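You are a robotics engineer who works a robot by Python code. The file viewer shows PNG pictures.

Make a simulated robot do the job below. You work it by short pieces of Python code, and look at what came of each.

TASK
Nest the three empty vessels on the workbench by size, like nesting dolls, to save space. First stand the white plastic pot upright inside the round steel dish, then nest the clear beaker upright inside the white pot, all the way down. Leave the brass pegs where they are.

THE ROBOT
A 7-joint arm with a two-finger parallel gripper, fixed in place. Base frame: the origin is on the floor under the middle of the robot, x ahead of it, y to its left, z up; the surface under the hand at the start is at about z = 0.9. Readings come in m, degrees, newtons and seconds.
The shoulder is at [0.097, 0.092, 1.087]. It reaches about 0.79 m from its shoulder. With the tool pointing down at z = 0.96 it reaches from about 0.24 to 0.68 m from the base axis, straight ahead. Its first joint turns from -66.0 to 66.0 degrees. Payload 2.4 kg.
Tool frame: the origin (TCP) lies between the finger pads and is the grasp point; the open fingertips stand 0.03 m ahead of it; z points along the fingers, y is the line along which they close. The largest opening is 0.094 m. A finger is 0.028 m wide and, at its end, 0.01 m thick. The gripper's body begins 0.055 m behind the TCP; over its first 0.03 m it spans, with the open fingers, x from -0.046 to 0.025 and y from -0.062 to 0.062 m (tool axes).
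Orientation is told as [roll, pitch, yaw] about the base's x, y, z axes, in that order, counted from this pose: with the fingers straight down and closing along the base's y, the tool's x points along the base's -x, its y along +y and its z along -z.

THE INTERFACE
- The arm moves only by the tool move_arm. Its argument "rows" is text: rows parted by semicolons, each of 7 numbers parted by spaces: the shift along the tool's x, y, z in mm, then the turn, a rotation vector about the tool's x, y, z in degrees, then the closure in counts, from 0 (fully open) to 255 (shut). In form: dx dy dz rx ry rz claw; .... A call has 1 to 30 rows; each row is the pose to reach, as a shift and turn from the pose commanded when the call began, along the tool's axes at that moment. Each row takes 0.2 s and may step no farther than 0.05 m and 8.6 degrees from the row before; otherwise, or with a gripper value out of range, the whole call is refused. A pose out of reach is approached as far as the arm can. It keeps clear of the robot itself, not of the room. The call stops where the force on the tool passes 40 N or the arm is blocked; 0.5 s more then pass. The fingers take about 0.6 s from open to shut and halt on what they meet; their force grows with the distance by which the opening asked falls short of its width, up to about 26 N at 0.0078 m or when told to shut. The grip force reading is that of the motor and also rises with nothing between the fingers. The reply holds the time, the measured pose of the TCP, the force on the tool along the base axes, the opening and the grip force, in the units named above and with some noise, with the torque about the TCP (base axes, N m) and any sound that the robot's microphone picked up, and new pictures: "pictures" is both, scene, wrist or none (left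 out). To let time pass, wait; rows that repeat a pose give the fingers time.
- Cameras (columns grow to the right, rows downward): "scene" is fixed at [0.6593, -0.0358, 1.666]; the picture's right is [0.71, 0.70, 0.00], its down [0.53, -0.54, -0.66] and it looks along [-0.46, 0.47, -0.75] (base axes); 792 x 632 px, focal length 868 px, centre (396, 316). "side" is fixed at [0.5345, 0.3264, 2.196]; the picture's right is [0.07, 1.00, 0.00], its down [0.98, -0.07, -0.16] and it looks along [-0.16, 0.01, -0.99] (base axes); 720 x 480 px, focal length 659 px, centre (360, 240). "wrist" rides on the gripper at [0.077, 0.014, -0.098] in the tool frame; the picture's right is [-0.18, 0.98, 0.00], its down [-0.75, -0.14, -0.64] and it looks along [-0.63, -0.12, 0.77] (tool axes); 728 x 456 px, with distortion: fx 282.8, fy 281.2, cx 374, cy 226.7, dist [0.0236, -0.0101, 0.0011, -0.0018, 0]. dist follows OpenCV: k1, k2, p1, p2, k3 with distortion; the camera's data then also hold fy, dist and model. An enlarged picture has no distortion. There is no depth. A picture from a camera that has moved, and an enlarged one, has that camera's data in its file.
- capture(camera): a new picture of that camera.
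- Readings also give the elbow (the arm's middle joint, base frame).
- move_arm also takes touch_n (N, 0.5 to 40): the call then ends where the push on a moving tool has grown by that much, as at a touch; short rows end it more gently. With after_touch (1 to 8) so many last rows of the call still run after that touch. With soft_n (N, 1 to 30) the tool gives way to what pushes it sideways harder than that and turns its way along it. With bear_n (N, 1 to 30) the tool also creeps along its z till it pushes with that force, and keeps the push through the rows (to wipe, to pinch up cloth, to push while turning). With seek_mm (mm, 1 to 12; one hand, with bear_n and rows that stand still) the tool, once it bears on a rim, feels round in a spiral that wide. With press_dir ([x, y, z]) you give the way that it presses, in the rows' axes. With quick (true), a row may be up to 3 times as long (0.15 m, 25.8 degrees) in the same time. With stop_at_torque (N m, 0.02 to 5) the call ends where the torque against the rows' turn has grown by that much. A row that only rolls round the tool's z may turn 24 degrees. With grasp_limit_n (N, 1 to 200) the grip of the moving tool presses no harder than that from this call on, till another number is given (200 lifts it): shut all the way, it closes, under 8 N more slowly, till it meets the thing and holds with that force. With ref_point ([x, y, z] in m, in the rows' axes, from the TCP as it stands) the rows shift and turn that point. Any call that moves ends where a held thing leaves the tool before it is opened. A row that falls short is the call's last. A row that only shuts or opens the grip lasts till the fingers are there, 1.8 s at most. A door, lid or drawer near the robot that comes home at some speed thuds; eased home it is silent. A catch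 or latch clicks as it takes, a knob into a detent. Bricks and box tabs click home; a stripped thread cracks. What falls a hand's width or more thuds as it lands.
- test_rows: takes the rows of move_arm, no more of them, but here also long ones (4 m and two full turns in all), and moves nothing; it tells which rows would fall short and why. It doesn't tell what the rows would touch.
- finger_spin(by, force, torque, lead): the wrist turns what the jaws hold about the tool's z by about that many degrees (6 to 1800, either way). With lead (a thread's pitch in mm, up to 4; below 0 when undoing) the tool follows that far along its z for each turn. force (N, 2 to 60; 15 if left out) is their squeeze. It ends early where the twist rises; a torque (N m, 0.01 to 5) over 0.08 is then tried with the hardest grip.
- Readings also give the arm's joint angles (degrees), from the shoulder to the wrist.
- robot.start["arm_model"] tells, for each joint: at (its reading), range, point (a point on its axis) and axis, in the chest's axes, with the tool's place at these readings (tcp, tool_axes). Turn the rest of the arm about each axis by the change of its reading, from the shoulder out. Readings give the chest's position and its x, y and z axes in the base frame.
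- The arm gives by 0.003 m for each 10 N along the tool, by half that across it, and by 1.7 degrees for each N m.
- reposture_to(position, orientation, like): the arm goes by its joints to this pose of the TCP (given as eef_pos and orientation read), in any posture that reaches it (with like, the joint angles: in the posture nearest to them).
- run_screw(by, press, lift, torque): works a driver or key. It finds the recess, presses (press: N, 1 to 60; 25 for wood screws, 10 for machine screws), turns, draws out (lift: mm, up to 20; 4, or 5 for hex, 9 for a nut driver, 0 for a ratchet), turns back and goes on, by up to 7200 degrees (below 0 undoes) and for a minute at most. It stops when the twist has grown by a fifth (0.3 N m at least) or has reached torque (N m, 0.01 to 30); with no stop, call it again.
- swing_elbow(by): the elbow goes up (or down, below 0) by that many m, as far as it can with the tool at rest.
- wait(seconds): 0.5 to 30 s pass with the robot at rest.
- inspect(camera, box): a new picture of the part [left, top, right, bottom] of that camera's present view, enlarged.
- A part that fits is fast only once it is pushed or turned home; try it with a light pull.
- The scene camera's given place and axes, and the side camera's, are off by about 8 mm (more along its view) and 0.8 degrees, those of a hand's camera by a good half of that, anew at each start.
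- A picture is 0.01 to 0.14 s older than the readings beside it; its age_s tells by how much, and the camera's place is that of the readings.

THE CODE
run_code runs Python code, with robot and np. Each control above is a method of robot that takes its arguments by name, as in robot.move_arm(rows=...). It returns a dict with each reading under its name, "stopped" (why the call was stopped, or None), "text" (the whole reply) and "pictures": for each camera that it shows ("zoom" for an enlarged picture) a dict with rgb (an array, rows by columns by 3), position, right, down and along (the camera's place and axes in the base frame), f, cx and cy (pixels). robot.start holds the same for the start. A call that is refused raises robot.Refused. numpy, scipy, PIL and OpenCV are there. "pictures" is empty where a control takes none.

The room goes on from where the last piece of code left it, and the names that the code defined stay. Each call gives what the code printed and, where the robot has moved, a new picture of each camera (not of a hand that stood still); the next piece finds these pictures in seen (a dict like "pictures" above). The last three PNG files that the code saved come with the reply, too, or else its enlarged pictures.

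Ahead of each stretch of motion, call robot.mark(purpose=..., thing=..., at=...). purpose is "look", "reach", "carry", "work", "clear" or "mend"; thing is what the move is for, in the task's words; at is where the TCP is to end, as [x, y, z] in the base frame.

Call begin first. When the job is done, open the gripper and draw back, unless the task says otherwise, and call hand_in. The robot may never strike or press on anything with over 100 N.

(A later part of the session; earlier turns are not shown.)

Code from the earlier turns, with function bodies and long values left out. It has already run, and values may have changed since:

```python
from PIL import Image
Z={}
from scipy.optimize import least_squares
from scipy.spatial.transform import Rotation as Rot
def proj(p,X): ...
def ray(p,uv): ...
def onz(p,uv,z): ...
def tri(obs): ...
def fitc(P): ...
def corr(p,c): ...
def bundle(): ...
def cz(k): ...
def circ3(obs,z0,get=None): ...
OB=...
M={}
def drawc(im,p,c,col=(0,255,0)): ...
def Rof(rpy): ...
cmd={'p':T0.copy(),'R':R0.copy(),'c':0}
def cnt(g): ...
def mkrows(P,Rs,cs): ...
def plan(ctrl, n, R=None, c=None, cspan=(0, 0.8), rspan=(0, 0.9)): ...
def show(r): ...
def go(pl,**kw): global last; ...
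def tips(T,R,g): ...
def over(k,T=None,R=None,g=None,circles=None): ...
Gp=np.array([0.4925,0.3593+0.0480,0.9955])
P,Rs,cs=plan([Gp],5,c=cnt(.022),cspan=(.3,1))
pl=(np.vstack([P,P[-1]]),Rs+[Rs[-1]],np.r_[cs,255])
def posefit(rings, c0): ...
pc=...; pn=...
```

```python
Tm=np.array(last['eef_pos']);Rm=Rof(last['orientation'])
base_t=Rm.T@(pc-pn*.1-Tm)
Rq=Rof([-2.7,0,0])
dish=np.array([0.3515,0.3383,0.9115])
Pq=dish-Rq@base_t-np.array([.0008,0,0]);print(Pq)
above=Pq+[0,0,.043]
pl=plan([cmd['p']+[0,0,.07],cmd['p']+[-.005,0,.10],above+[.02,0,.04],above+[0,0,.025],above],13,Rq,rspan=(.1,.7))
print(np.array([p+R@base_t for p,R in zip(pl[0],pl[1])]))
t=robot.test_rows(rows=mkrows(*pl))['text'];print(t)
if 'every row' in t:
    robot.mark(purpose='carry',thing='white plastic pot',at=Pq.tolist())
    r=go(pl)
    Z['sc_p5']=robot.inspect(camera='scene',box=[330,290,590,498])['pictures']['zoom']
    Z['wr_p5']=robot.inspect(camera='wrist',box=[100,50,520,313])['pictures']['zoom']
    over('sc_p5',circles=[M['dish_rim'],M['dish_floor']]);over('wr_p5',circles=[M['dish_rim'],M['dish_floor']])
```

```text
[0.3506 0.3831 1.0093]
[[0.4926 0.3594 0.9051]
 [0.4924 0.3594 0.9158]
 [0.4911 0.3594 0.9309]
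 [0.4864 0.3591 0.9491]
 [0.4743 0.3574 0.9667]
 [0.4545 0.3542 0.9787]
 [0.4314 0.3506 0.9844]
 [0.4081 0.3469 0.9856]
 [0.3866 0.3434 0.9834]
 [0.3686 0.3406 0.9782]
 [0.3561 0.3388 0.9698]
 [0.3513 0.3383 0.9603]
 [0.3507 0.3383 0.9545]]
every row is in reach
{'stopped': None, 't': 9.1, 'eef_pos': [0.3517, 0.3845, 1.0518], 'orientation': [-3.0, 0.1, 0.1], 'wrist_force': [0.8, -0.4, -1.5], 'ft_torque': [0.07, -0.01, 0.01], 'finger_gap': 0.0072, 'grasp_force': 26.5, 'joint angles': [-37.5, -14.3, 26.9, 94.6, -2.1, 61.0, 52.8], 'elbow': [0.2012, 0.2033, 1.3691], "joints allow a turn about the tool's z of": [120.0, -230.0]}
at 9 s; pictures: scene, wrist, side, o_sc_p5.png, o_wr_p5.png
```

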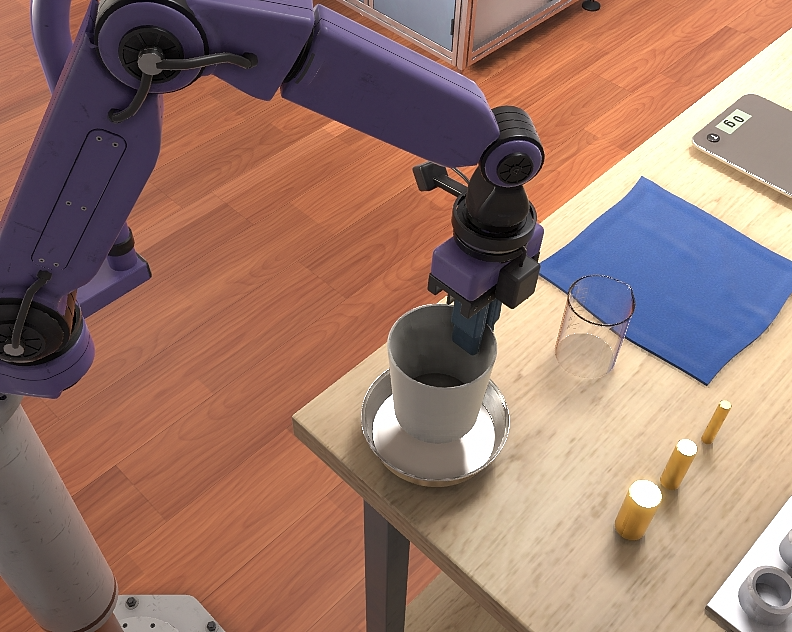

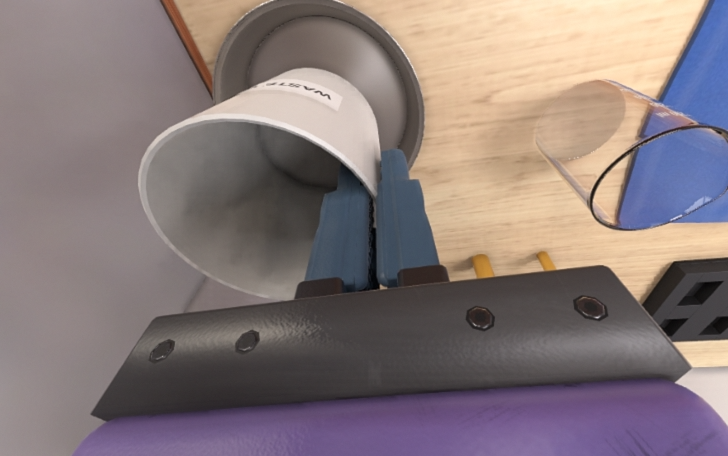

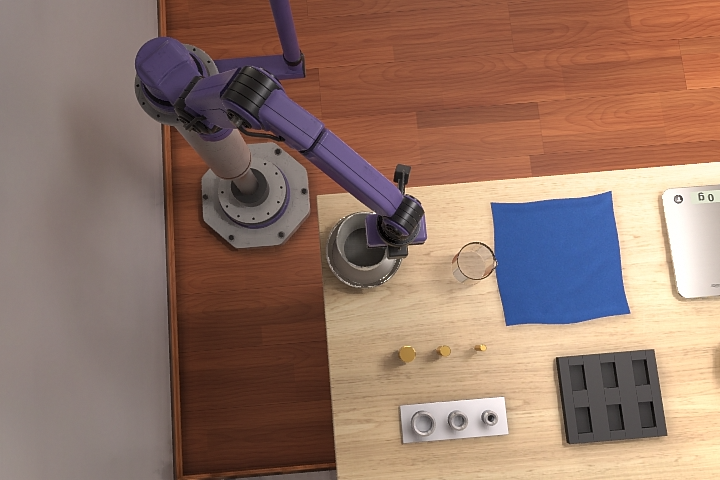

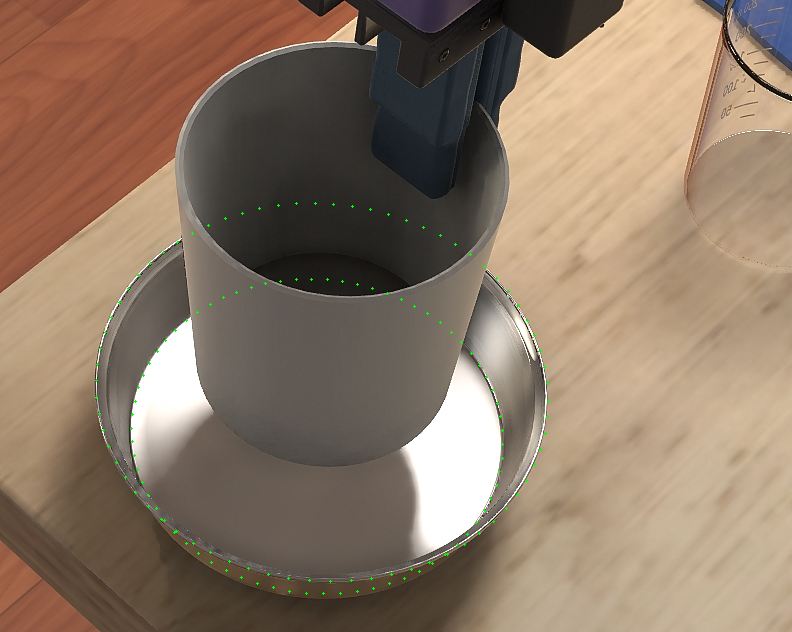

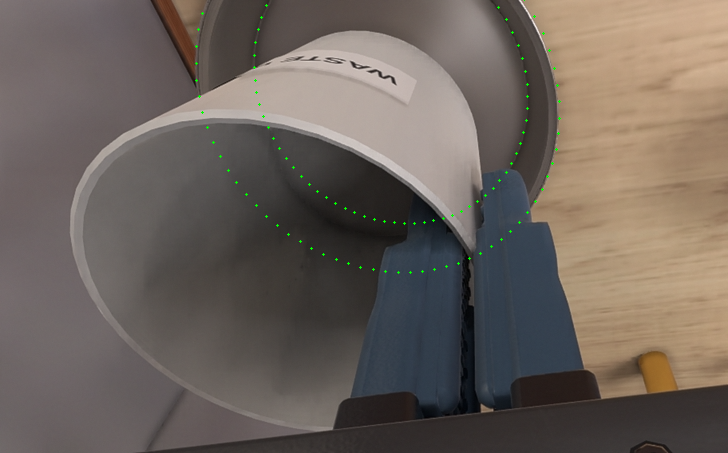

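```python
Z['wr_b5']=robot.inspect(camera='wrist',box=[480,70,728,240])['pictures']['zoom']
Image.fromarray(Z['wr_b5']['rgb']).save('wr_b5.png')
robot.mark(purpose='carry',thing='white plastic pot',at=Pq.tolist())
dz=np.r_[np.arange(.005,.0351,.005),np.arange(.038,.056,.002)]
P=cmd['p']-np.outer(dz,[0,0,1])
r=go((P,[cmd['R']]*len(P),[255]*len(P)),touch_n=2.5)
print(r['text'])
```

```text
{'stopped': "stopped in row 12: the force on the tool changed by as much as was asked; the commanded pose now lies on the row's line, as far along as the tool got", 't': 12.0, 'eef_pos': [0.3519, 0.3848, 1.01], 'orientation': [-3.1, 0.1, 0.1], 'wrist_force': [0.7, -0.2, 1.0], 'ft_torque': [-0.01, -0.01, -0.02], 'finger_gap': 0.0072, 'grasp_force': 26.3, 'joint angles': [-37.3, -14.6, 30.9, 97.9, -2.3, 53.6, 53.3], 'elbow': [0.214, 0.2169, 1.3583], "joints allow a turn about the tool's z of": [120.0, -230.0], 'stopped in row 12': "the force on the tool changed by as much as was asked; the commanded pose now lies on the row's line, as far along as the tool got"}
t: 12.0
eef_pos: [0.3519, 0.3848, 1.01]
orientation: [-3.1, 0.1, 0.1]
wrist_force: [0.7, -0.2, 1.0]
ft_torque: [-0.01, -0.01, -0.02]
finger_gap: 0.0072
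grasp_force: 26.3
joint angles: [-37.3, -14.6, 30.9, 97.9, -2.3, 53.6, 53.3]
elbow: [0.214, 0.2169, 1.3583]
joints allow a turn about the tool's z of: [120.0, -230.0]
chest position: [-0.0006, 0.0011, 1.1203]
chest axes: [[1.0, 0.0, 0.0], [0.0, 1.0, 0.0], [0.0, 0.0, 1.0]]
stopped in row 12: the force on the tool changed by as much as was asked; the commanded pose now lies on the row's line, as far along as the tool got
at 12 s; pictures: scene, wrist, side, wr_b5.png
```

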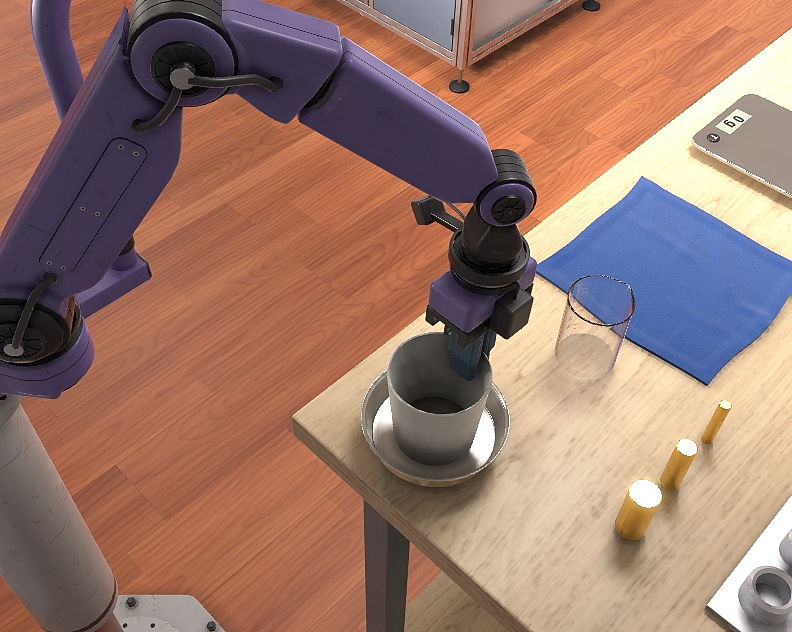

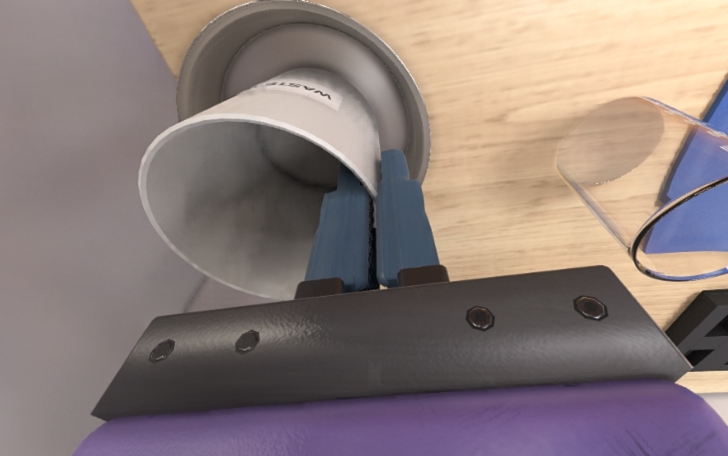

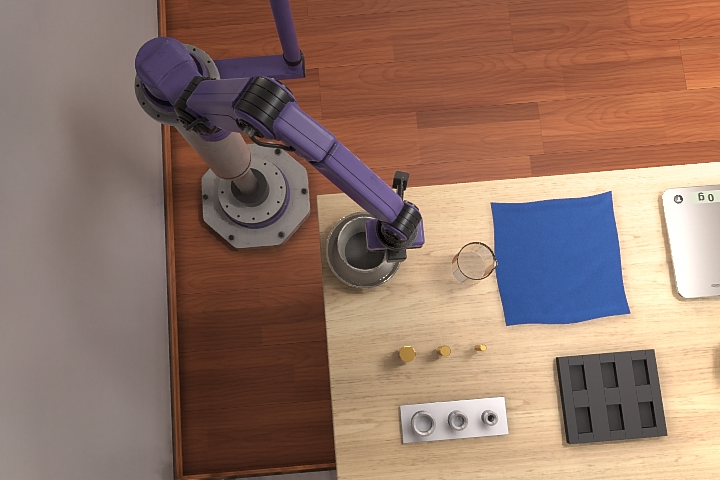

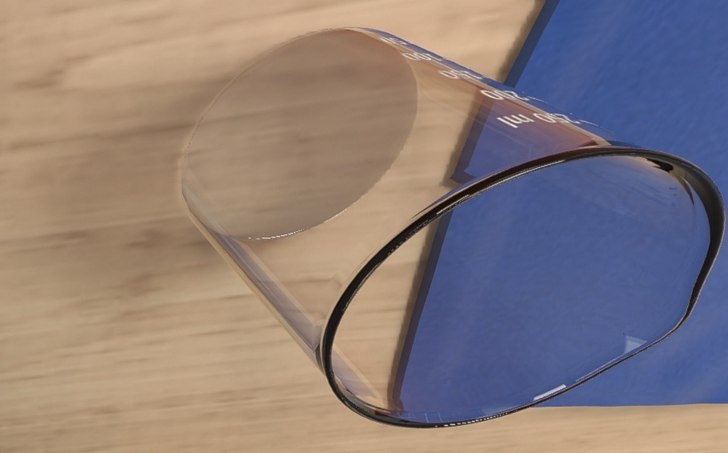

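```python
cmd.update(p=np.array([above[0],above[1],1.010]),R=Rq,c=255)
OB['bk_rim'][0]['wr_b5']=[(320,355),(440,428),(610,144),(460,187),(350,281),(560,394)]
M['bk_rim'],e=circ3(*OB['bk_rim']);print(M['bk_rim'],e)
off=np.array([.0009,.0008,.001])
Rb=Rof([0,0,45]);Gb=np.array([M['bk_rim'][0],M['bk_rim'][1],1.0015])
preb=Gb-off+[0,0,.036]
z_=cmd['R'][:,2]
c20=cnt(.020)
sv=dict(cmd);cmd['c']=c20
P,Rs,cs=plan([cmd['p']-z_*.065,cmd['p']-z_*.085,preb+[-.008,-.035,.035],preb+[0,0,.025],preb],14,Rb,rspan=(.2,.97))
cmd.update(sv)
print(np.c_[P,[np.degrees(Rot.from_matrix(a.T@b).magnitude()) for a,b in zip([cmd['R']]+Rs[:-1],Rs)]])
plb=(P,Rs,cs)
print(robot.test_rows(rows=mkrows(*plb))['text'])
W=list(P)+[Gb,Gb+[0,0,.04],Gb+[-.003,-.012,.075],Gb+[-.01,-.04,.11],Gb+[-.02,-.09,.135],np.array([.352,.339,1.13]),np.array([.352,.339,1.015])]
print(robot.test_rows(rows=mkrows(W,Rs+[Rb]*7,[c20]*len(W)))['text'])
```

```text
[0.3973 0.5404 0.9932 0.036 ] 0.0005845780998153613
[[0.3506 0.3834 1.0154 0.    ]
 [0.3506 0.384  1.0251 0.    ]
 [0.3509 0.3856 1.0387 0.    ]
 [0.3524 0.3909 1.0549 0.4535]
 [0.3565 0.4047 1.0684 5.2762]
 [0.3626 0.4247 1.0743 5.7857]
 [0.3693 0.4466 1.0751 6.047 ]
 [0.3759 0.4684 1.073  6.047 ]
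 [0.3821 0.4891 1.0691 5.7857]
 [0.3875 0.5076 1.0639 5.2762]
 [0.3919 0.5229 1.0575 4.5441]
 [0.3949 0.5339 1.0499 3.6261]
 [0.3962 0.5389 1.0418 2.2353]
 [0.3964 0.5396 1.0365 0.    ]]
every row is in reach
every row is in reach
at 12 s; pictures: scene, wrist, side
```

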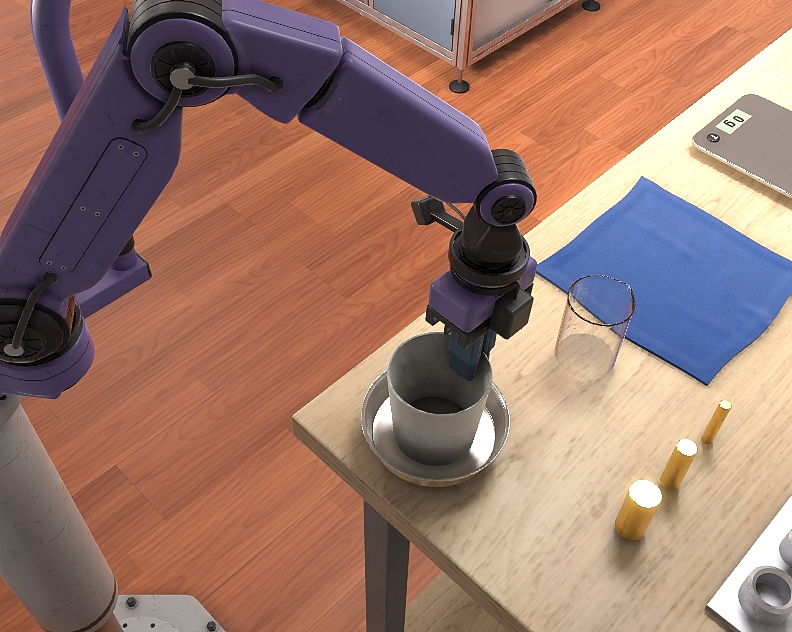

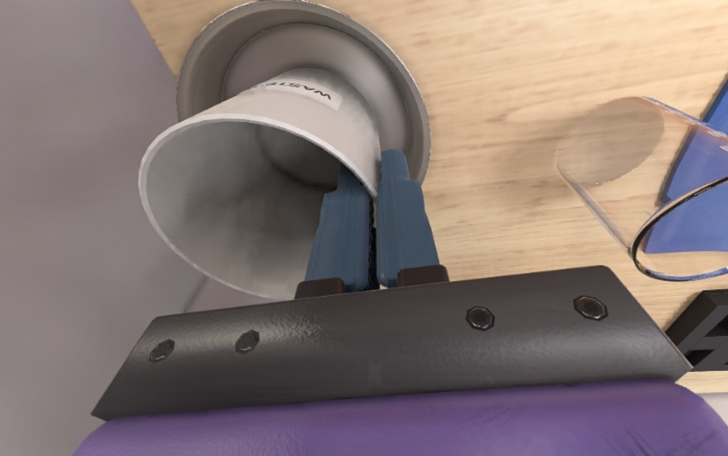

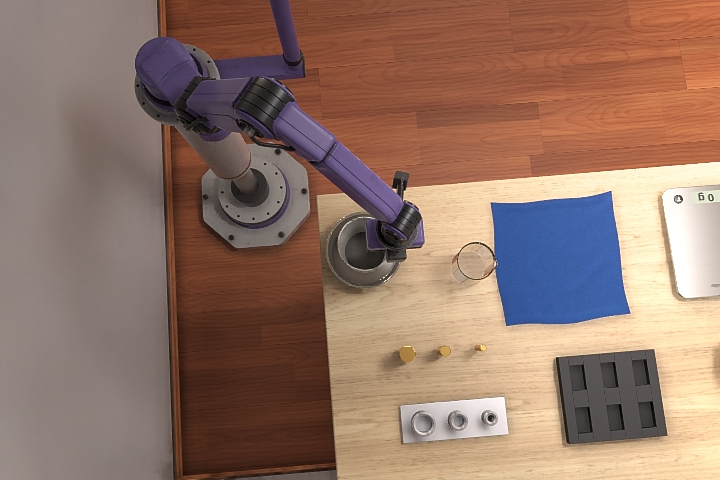

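```python
up=cmd['p']-z_*.046
robot.mark(purpose='clear',thing='white plastic pot',at=up.tolist())
P,Rs,cs=plan([up],4)
r=go((np.vstack([cmd['p'],P]),[cmd['R']]+Rs,[c20]*5))
if not r['stopped'] and r['finger_gap']>.017:
    robot.mark(purpose='reach',thing='clear beaker',at=Gb.tolist())
    r=go(plan([cmd['p']+[.01,.04,.015],preb+[-.004,-.015,.03],preb],10,Rb,rspan=(0,.97)))
    T3=np.array(r['eef_pos']);R3=Rof(r['orientation']);g3=r['finger_gap']
    Z['sc_b6']=robot.inspect(camera='scene',box=[505,230,705,390])['pictures']['zoom']
    Z['wr_b6']=robot.inspect(camera='wrist',box=[210,40,530,240])['pictures']['zoom']
    over('sc_b6',T3,R3,g3,[M['bk_rim'],M['bk_base']]);over('wr_b6',T3,R3,g3,[M['bk_rim'],M['bk_base']])
```

```text
{'stopped': None, 't': 13.7, 'eef_pos': [0.3518, 0.3854, 1.0575], 'orientation': [-2.7, -0.3, 0.0], 'wrist_force': [0.9, -0.1, 0.5], 'ft_torque': [0.04, -0.01, 0.01], 'finger_gap': 0.0202, 'grasp_force': 0.0, 'joint angles': [-37.7, -14.4, 26.2, 94.5, -2.2, 61.3, 53.1], 'elbow': [0.1992, 0.2043, 1.3699], "joints allow a turn about the tool's z of": [120.0, -230.0]}
{'stopped': None, 't': 16.1, 'eef_pos': [0.3972, 0.5396, 1.0365], 'orientation': [-0.2, -0.1, 45.0], 'wrist_force': [-0.1, -0.9, -0.9], 'ft_torque': [0.02, 0.01, 0.01], 'finger_gap': 0.0202, 'grasp_force': 0.0, 'joint angles': [-45.0, -10.9, 61.1, 35.1, -0.2, 83.7, 10.9], 'elbow': [0.2469, 0.3153, 1.238], "joints allow a turn about the tool's z of": [160.0, -180.0]}
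sc_b6 [[448.9224 275.6732]
 [434.957  214.7246]
 [346.3932 274.8403]
 [334.0126 213.8769]]
wr_b6 [[341.8318 371.3453]
 [434.6048 357.4004]
 [314.7028 266.7295]
 [419.2681 248.9744]]
at 16 s; pictures: scene, wrist, side, o_sc_b6.png, o_wr_b6.png
```

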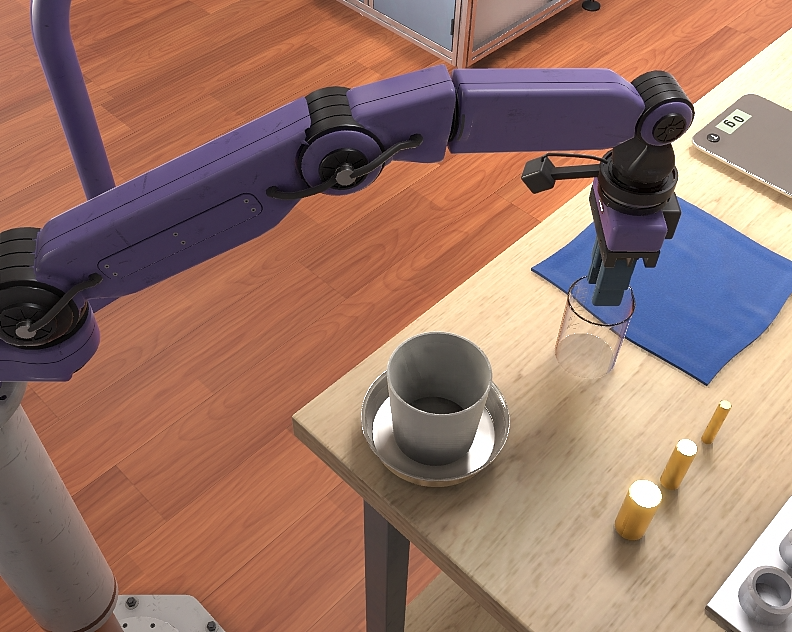

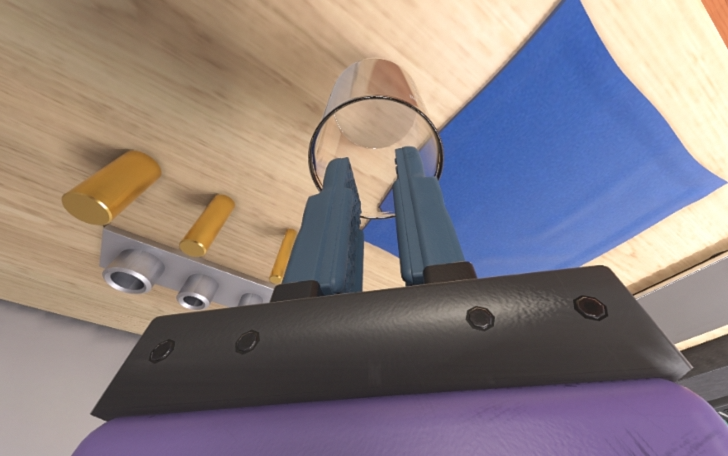

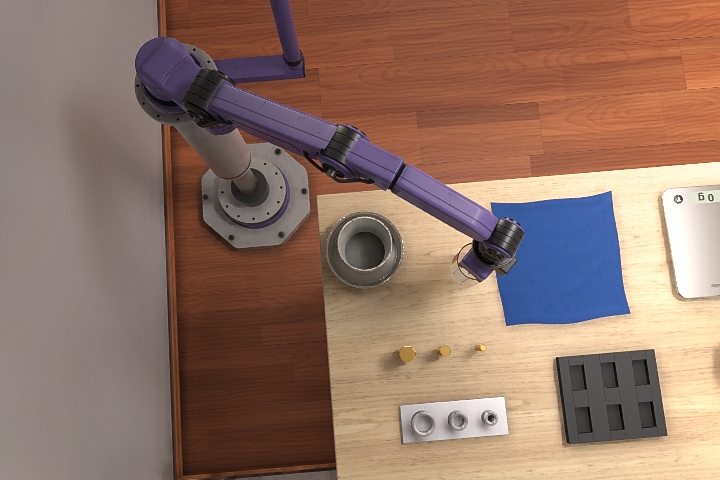

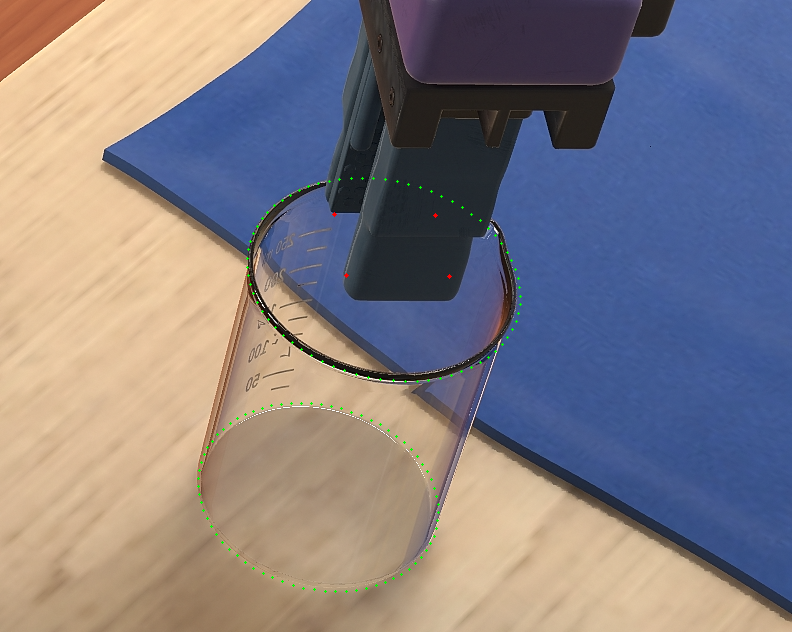

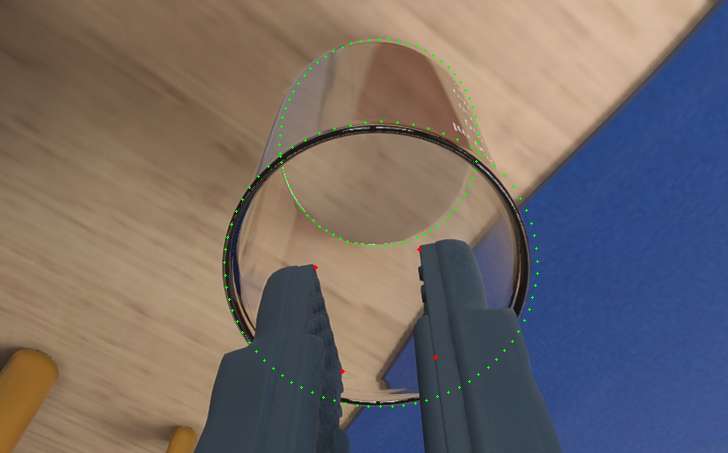

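```python
robot.mark(purpose='reach',thing='clear beaker',at=Gb.tolist())
P,Rs,cs=plan([cmd['p']+[.0007,0,-.036]],5,c=cnt(.030),cspan=(.3,1))
r=go((np.vstack([P,P[-1]]),Rs+[Rs[-1]],np.r_[cs,cnt(.044)]))
Z['sc_b7']=robot.inspect(camera='scene',box=[505,240,705,400])['pictures']['zoom']
Z['wr_b7']=robot.inspect(camera='wrist',box=[210,50,550,263])['pictures']['zoom']
over('sc_b7',circles=[M['bk_rim'],M['bk_base']]);over('wr_b7',circles=[M['bk_rim'],M['bk_base']])
```

```text
{'stopped': None, 't': 22.2, 'eef_pos': [0.3987, 0.5424, 1.003], 'orientation': [0.0, 0.0, 45.0], 'wrist_force': [-1.4, -1.1, 2.8], 'ft_torque': [-0.01, 0.01, 0.0], 'finger_gap': 0.0385, 'grasp_force': 0.0, 'joint angles': [-44.1, -11.8, 63.1, 38.6, 0.0, 78.3, 11.0], 'elbow': [0.2511, 0.3183, 1.2315], "joints allow a turn about the tool's z of": [160.0, -180.0]}
at 22 s; pictures: scene, wrist, side, o_sc_b7.png, o_wr_b7.png
```

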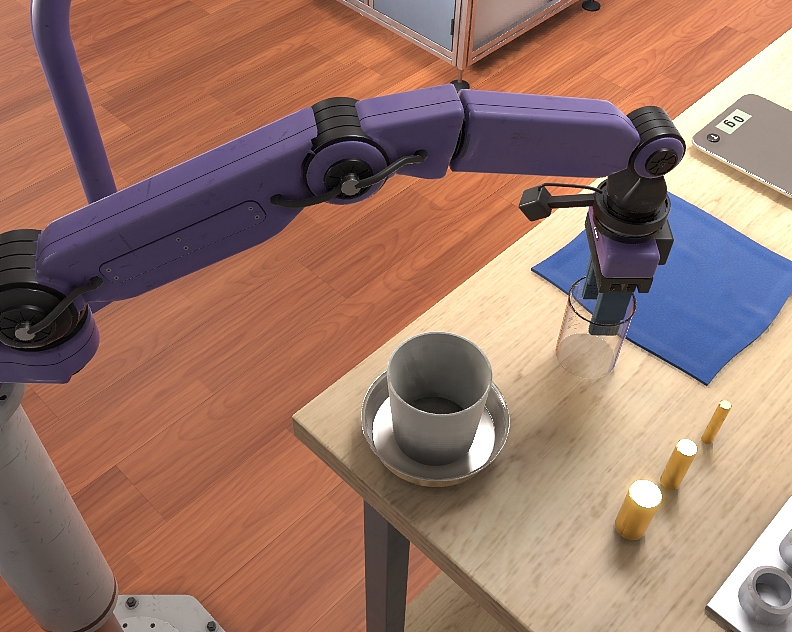

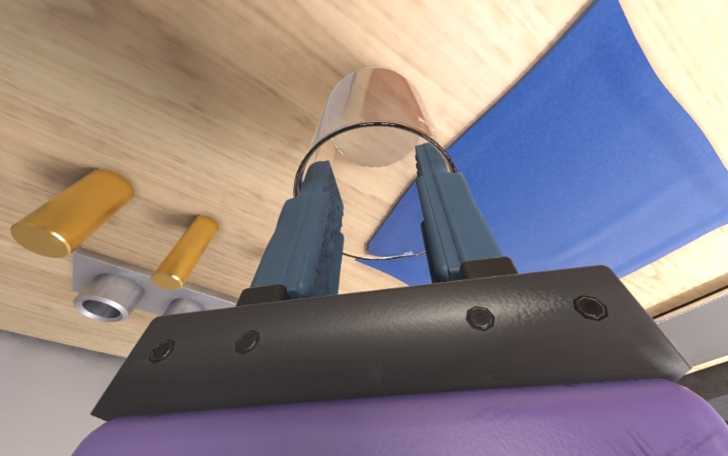

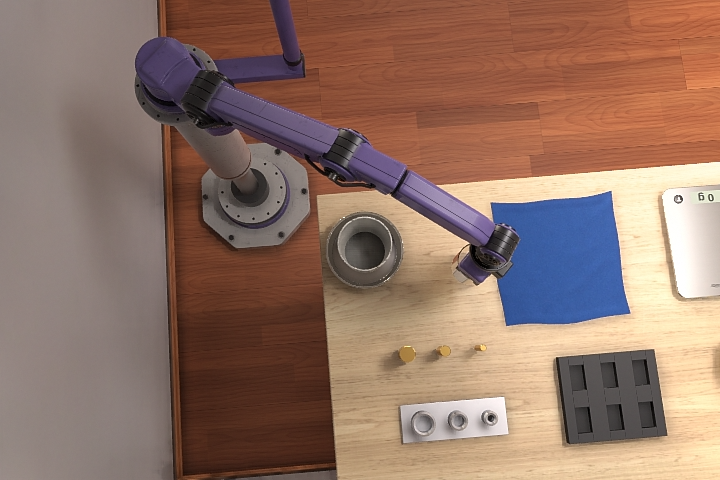

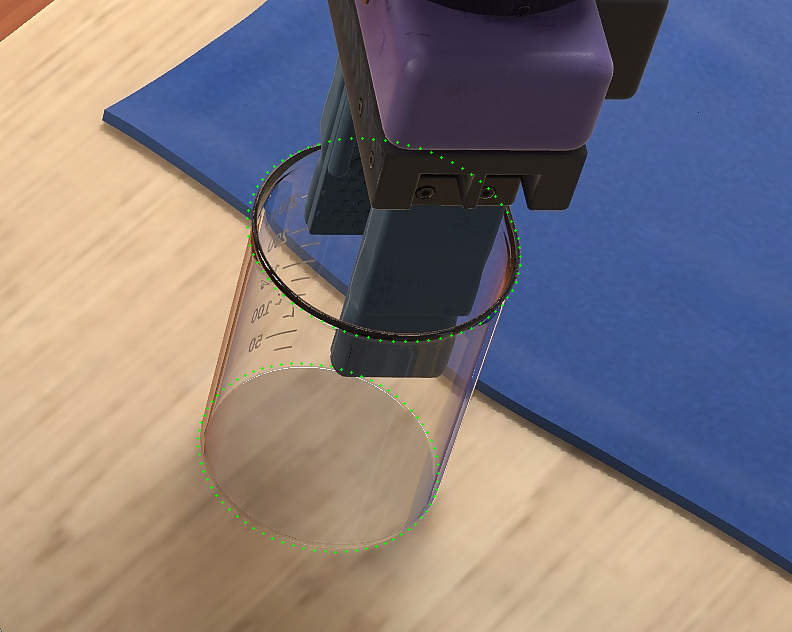

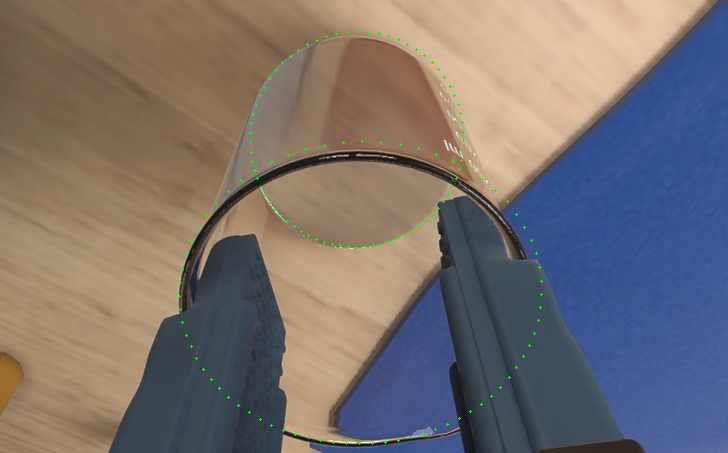

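```python
Z['sc_p8']=robot.inspect(camera='scene',box=[335,322,545,490])['pictures']['zoom']
Z['si_p8']=robot.inspect(camera='side',box=[305,210,425,290])['pictures']['zoom']
for k in ['sc_p8','si_p8']:
    Image.fromarray(Z[k]['rgb']).save(k+'.png')
```

```text
at 22 s; pictures: sc_p8.png, si_p8.png
```

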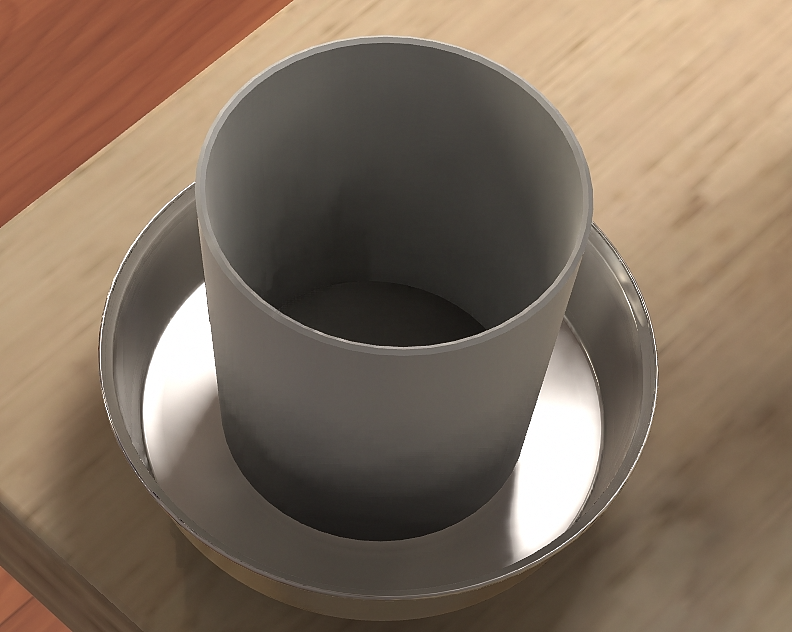

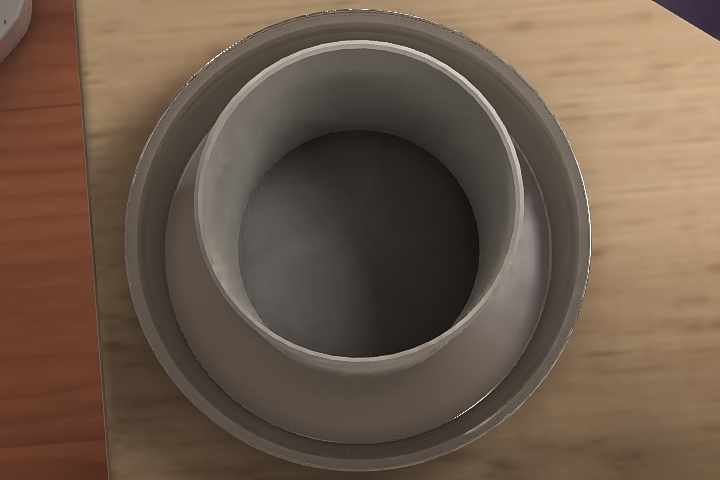

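```python
ob={'sc_p8':[(385,36),(195,192),(594,200),(395,355),(250,82),(540,94)],'si_p8':[(360,40),(194,203),(524,203),(360,365)]}
M['pot_rim'],e=circ3(ob,1.01);print(M['pot_rim'],e)
pc,pn=posefit([(0,.0498,ob),(.0957,.0393,{'sc_p8':[(375,281),(485,329),(300,297)],'si_p8':[(358,130),(238,250),(479,250)]})],M['pot_rim'][:3])
Pb=np.array([pc[0],pc[1],1.003+.016])
robot.mark(purpose='carry',thing='clear beaker',at=Pb.tolist())
r=go(plan([cmd['p']+[0,0,.025]],4))
Z['sc_b9']=robot.inspect(camera='scene',box=[505,230,705,390])['pictures']['zoom']
Z['wr_b9']=robot.inspect(camera='wrist',box=[210,50,550,263])['pictures']['zoom']
T4=np.array(r['eef_pos'])
cc=[np.r_[T4+[0,0,-.0105],.0358],np.r_[T4+[0,0,-.104],.0342]]
over('sc_b9',circles=cc);over('wr_b9',circles=cc)
```

```text
[0.3514 0.3385 1.0121 0.0499] 0.0001660489950345086
rim centre [0.3514 0.3384 1.0123] lean x,y deg [-0.1026 -0.0734] rms 0.0001754574107656088
{'stopped': None, 't': 23.4, 'eef_pos': [0.3965, 0.5393, 1.0261], 'orientation': [0.0, -0.1, 45.0], 'wrist_force': [-0.7, -0.2, -0.8], 'ft_torque': [0.0, -0.01, 0.01], 'finger_gap': 0.0386, 'grasp_force': 0.1, 'joint angles': [-44.6, -11.3, 61.5, 36.6, 0.0, 81.8, 11.0], 'elbow': [0.2475, 0.3167, 1.24], "joints allow a turn about the tool's z of": [160.0, -180.0]}
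at 23 s; pictures: scene, wrist, side, o_sc_b9.png, o_wr_b9.png
```

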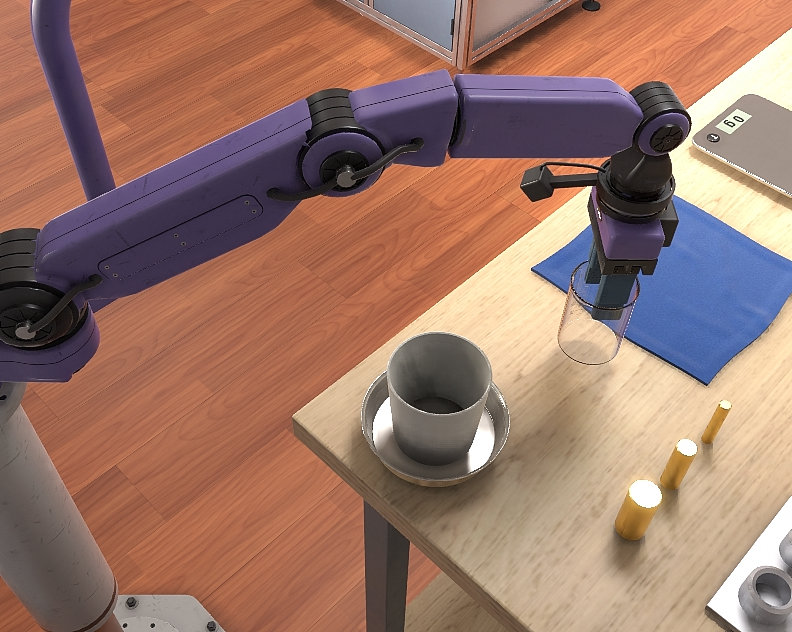

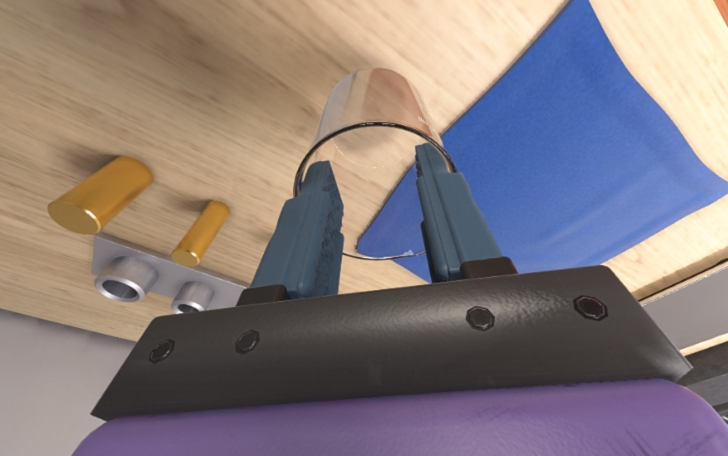

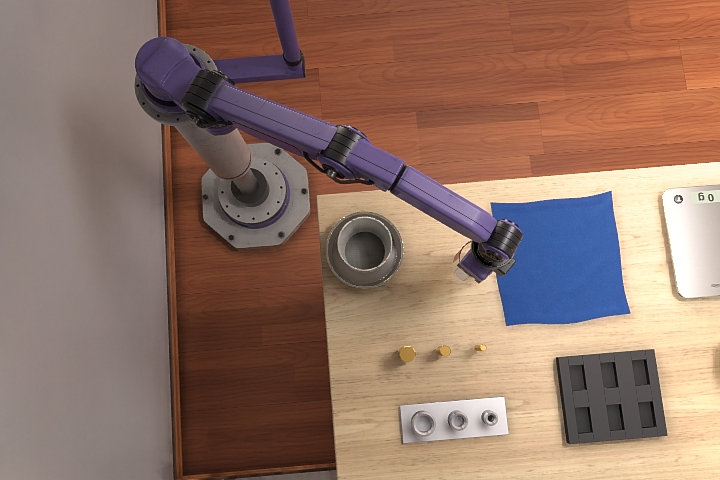

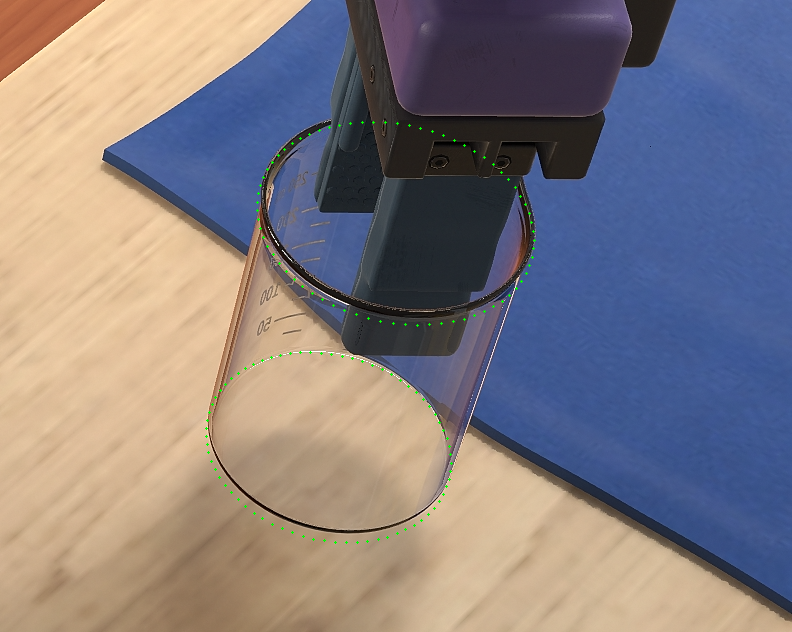

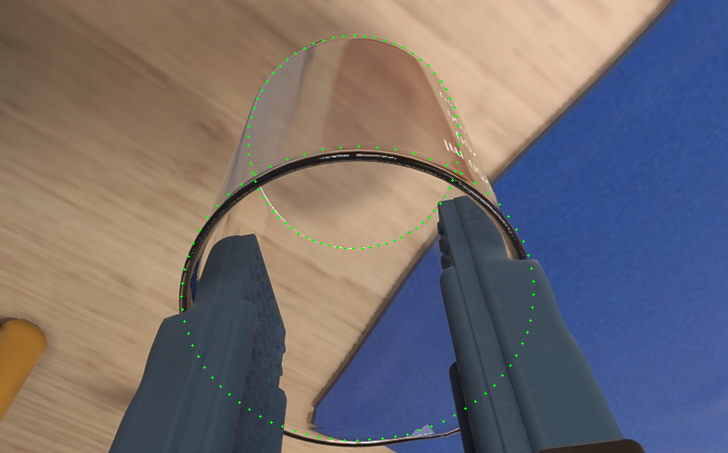

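```python
ab=np.array([pc[0]-.0008,pc[1]-.0012,1.128])
pl=plan([cmd['p']+[-.008,-.012,.07],cmd['p']+[-.016,-.05,.145],ab+[.006,.028,.04],ab+[0,0,.025],ab],15)
print(np.c_[pl[0],np.linalg.norm(pl[0][:,:2]-pc[:2],axis=1),pl[0][:,2]-.104-1.0125])
t=robot.test_rows(rows=mkrows(*pl))['text'];print(t)
d=np.linalg.norm(pl[0][:,:2]-pc[:2],axis=1);h=pl[0][:,2]-.104-1.0125
if 'every row' in t and h[d<.11].min()>.01:
    robot.mark(purpose='carry',thing='clear beaker',at=Pb.tolist())
    r=go(pl)
    T5=np.array(r['eef_pos'])
    Z['sc_c']=robot.inspect(camera='scene',box=[300,235,600,475])['pictures']['zoom']
    Z['wr_c2']=robot.inspect(camera='wrist',box=[210,20,550,233])['pictures']['zoom']
    cc=[np.r_[T5+[0,0,-.0105],.0358],np.r_[T5+[0,0,-.104],.0342],M['pot_rim']]
    over('sc_c',circles=cc);over('wr_c2',circles=cc)
```

```text
[[ 0.3964  0.5385  1.0317  0.2051 -0.0848]
 [ 0.3951  0.5361  1.0425  0.2024 -0.074 ]
 [ 0.3933  0.5315  1.0575  0.1976 -0.059 ]
 [ 0.3908  0.5239  1.0756  0.1896 -0.0409]
 [ 0.3876  0.512   1.0952  0.1773 -0.0213]
 [ 0.3835  0.4952  1.1141  0.16   -0.0024]
 [ 0.3788  0.474   1.1304  0.1383  0.0139]
 [ 0.3736  0.4497  1.1427  0.1135  0.0262]
 [ 0.3684  0.4243  1.1507  0.0875  0.0342]
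 [ 0.3633  0.3995  1.1545  0.0622  0.038 ]
 [ 0.3587  0.3768  1.1544  0.039   0.0379]
 [ 0.3548  0.3578  1.1506  0.0196  0.0341]
 [ 0.352   0.3442  1.1434  0.0058  0.0269]
 [ 0.3508  0.3381  1.1342  0.0007  0.0177]
 [ 0.3506  0.3372  1.128   0.0014  0.0115]]
every row is in reach
{'stopped': None, 't': 26.8, 'eef_pos': [0.3522, 0.337, 1.1279], 'orientation': [0.0, -0.2, 45.0], 'wrist_force': [-0.7, 0.1, -2.2], 'ft_torque': [0.01, -0.01, 0.0], 'finger_gap': 0.0386, 'grasp_force': 0.0, 'joint angles': [-28.8, -20.5, 14.4, 96.1, 0.0, 69.4, 4.4], 'elbow': [0.1819, 0.1396, 1.3941], "joints allow a turn about the tool's z of": [180.0, -180.0]}
at 27 s; pictures: scene, wrist, side, o_sc_c.png, o_wr_c2.png
```

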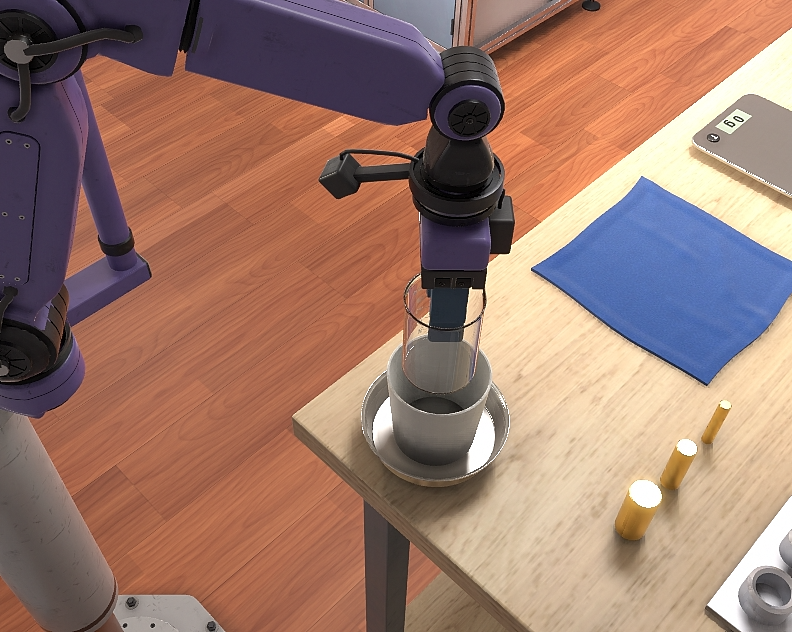

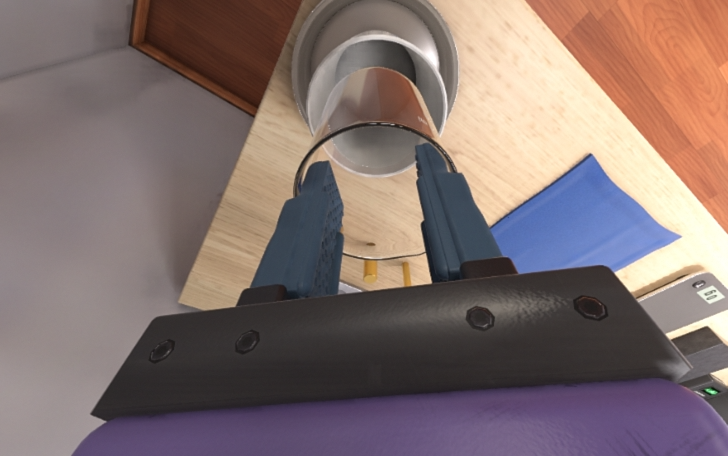

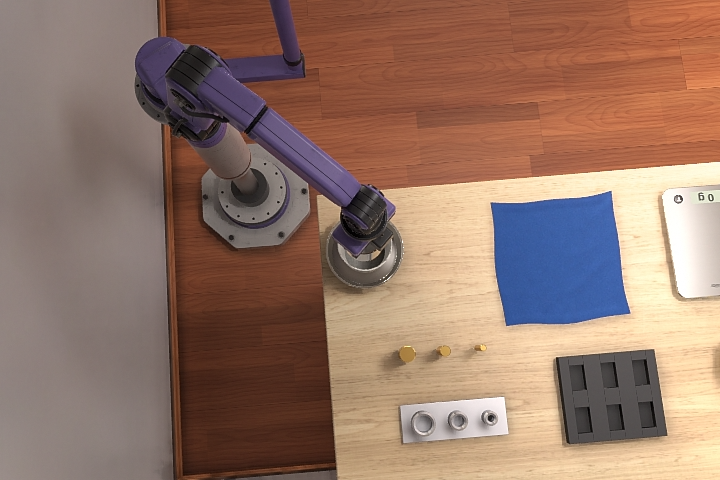

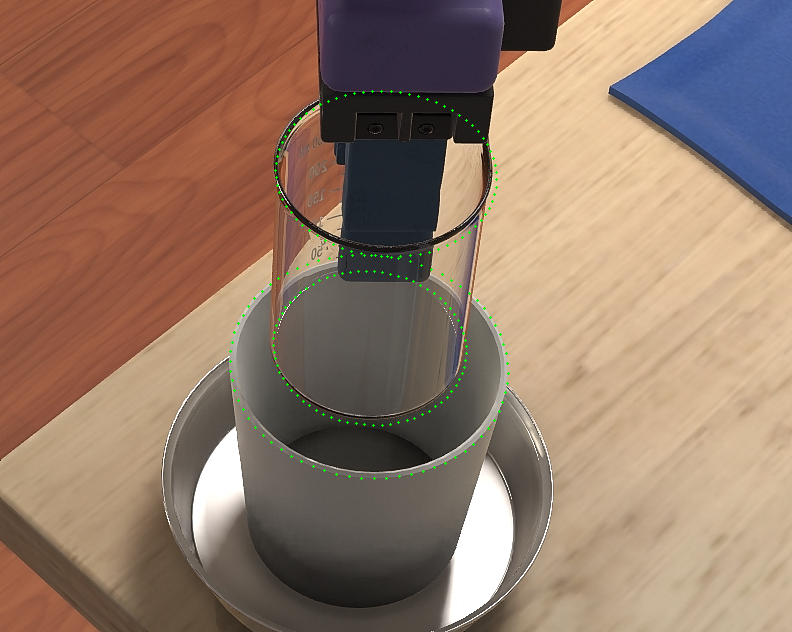

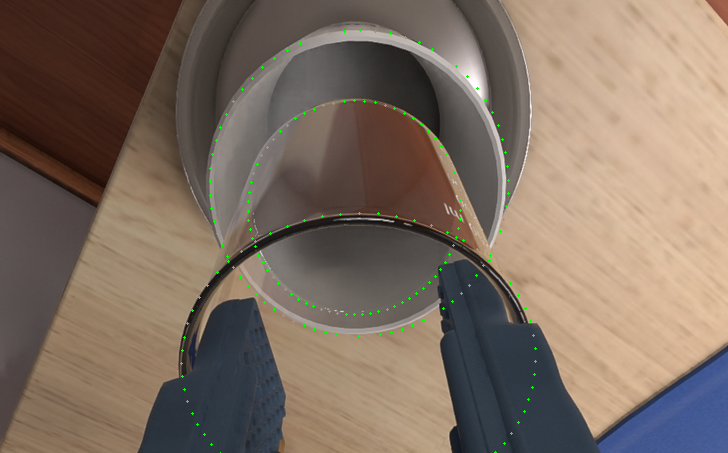

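```python
robot.mark(purpose='carry',thing='clear beaker',at=Pb.tolist())
dz=np.r_[np.arange(.01,.1001,.01),np.arange(.103,.1175,.002)]
P=cmd['p']-np.outer(dz,[0,0,1])+np.outer(np.clip(dz/.04,0,1),[-.0008,.0005,0])
r=go((P,[cmd['R']]*len(P),[cmd['c']]*len(P)),touch_n=2.5)
Z['sc_d']=robot.inspect(camera='scene',box=[325,310,555,494])['pictures']['zoom']
Z['wr_d']=robot.inspect(camera='wrist',box=[190,50,570,288])['pictures']['zoom']
over('sc_d',circles=[M['pot_rim']]);over('wr_d',circles=[M['pot_rim']])
```

```text
{'stopped': "stopped in row 16: the force on the tool changed by as much as was asked; the commanded pose now lies on the row's line, as far along as the tool got", 't': 32.4, 'eef_pos': [0.3501, 0.3388, 1.0203], 'orientation': [0.0, -0.2, 45.0], 'wrist_force': [-0.1, 0.0, 0.9], 'ft_torque': [0.05, -0.01, -0.01], 'finger_gap': 0.0386, 'grasp_force': 0.2, 'joint angles': [-28.0, -21.9, 23.6, 107.9, 0.0, 48.4, 4.9], 'elbow': [0.2064, 0.1711, 1.3755], "joints allow a turn about the tool's z of": [180.0, -180.0], 'stopped in row 16': "the force on the tool changed by as much as was asked; the commanded pose now lies on the row's line, as far along as the tool got"}
at 32 s; pictures: scene, wrist, side, o_sc_d.png, o_wr_d.png
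```

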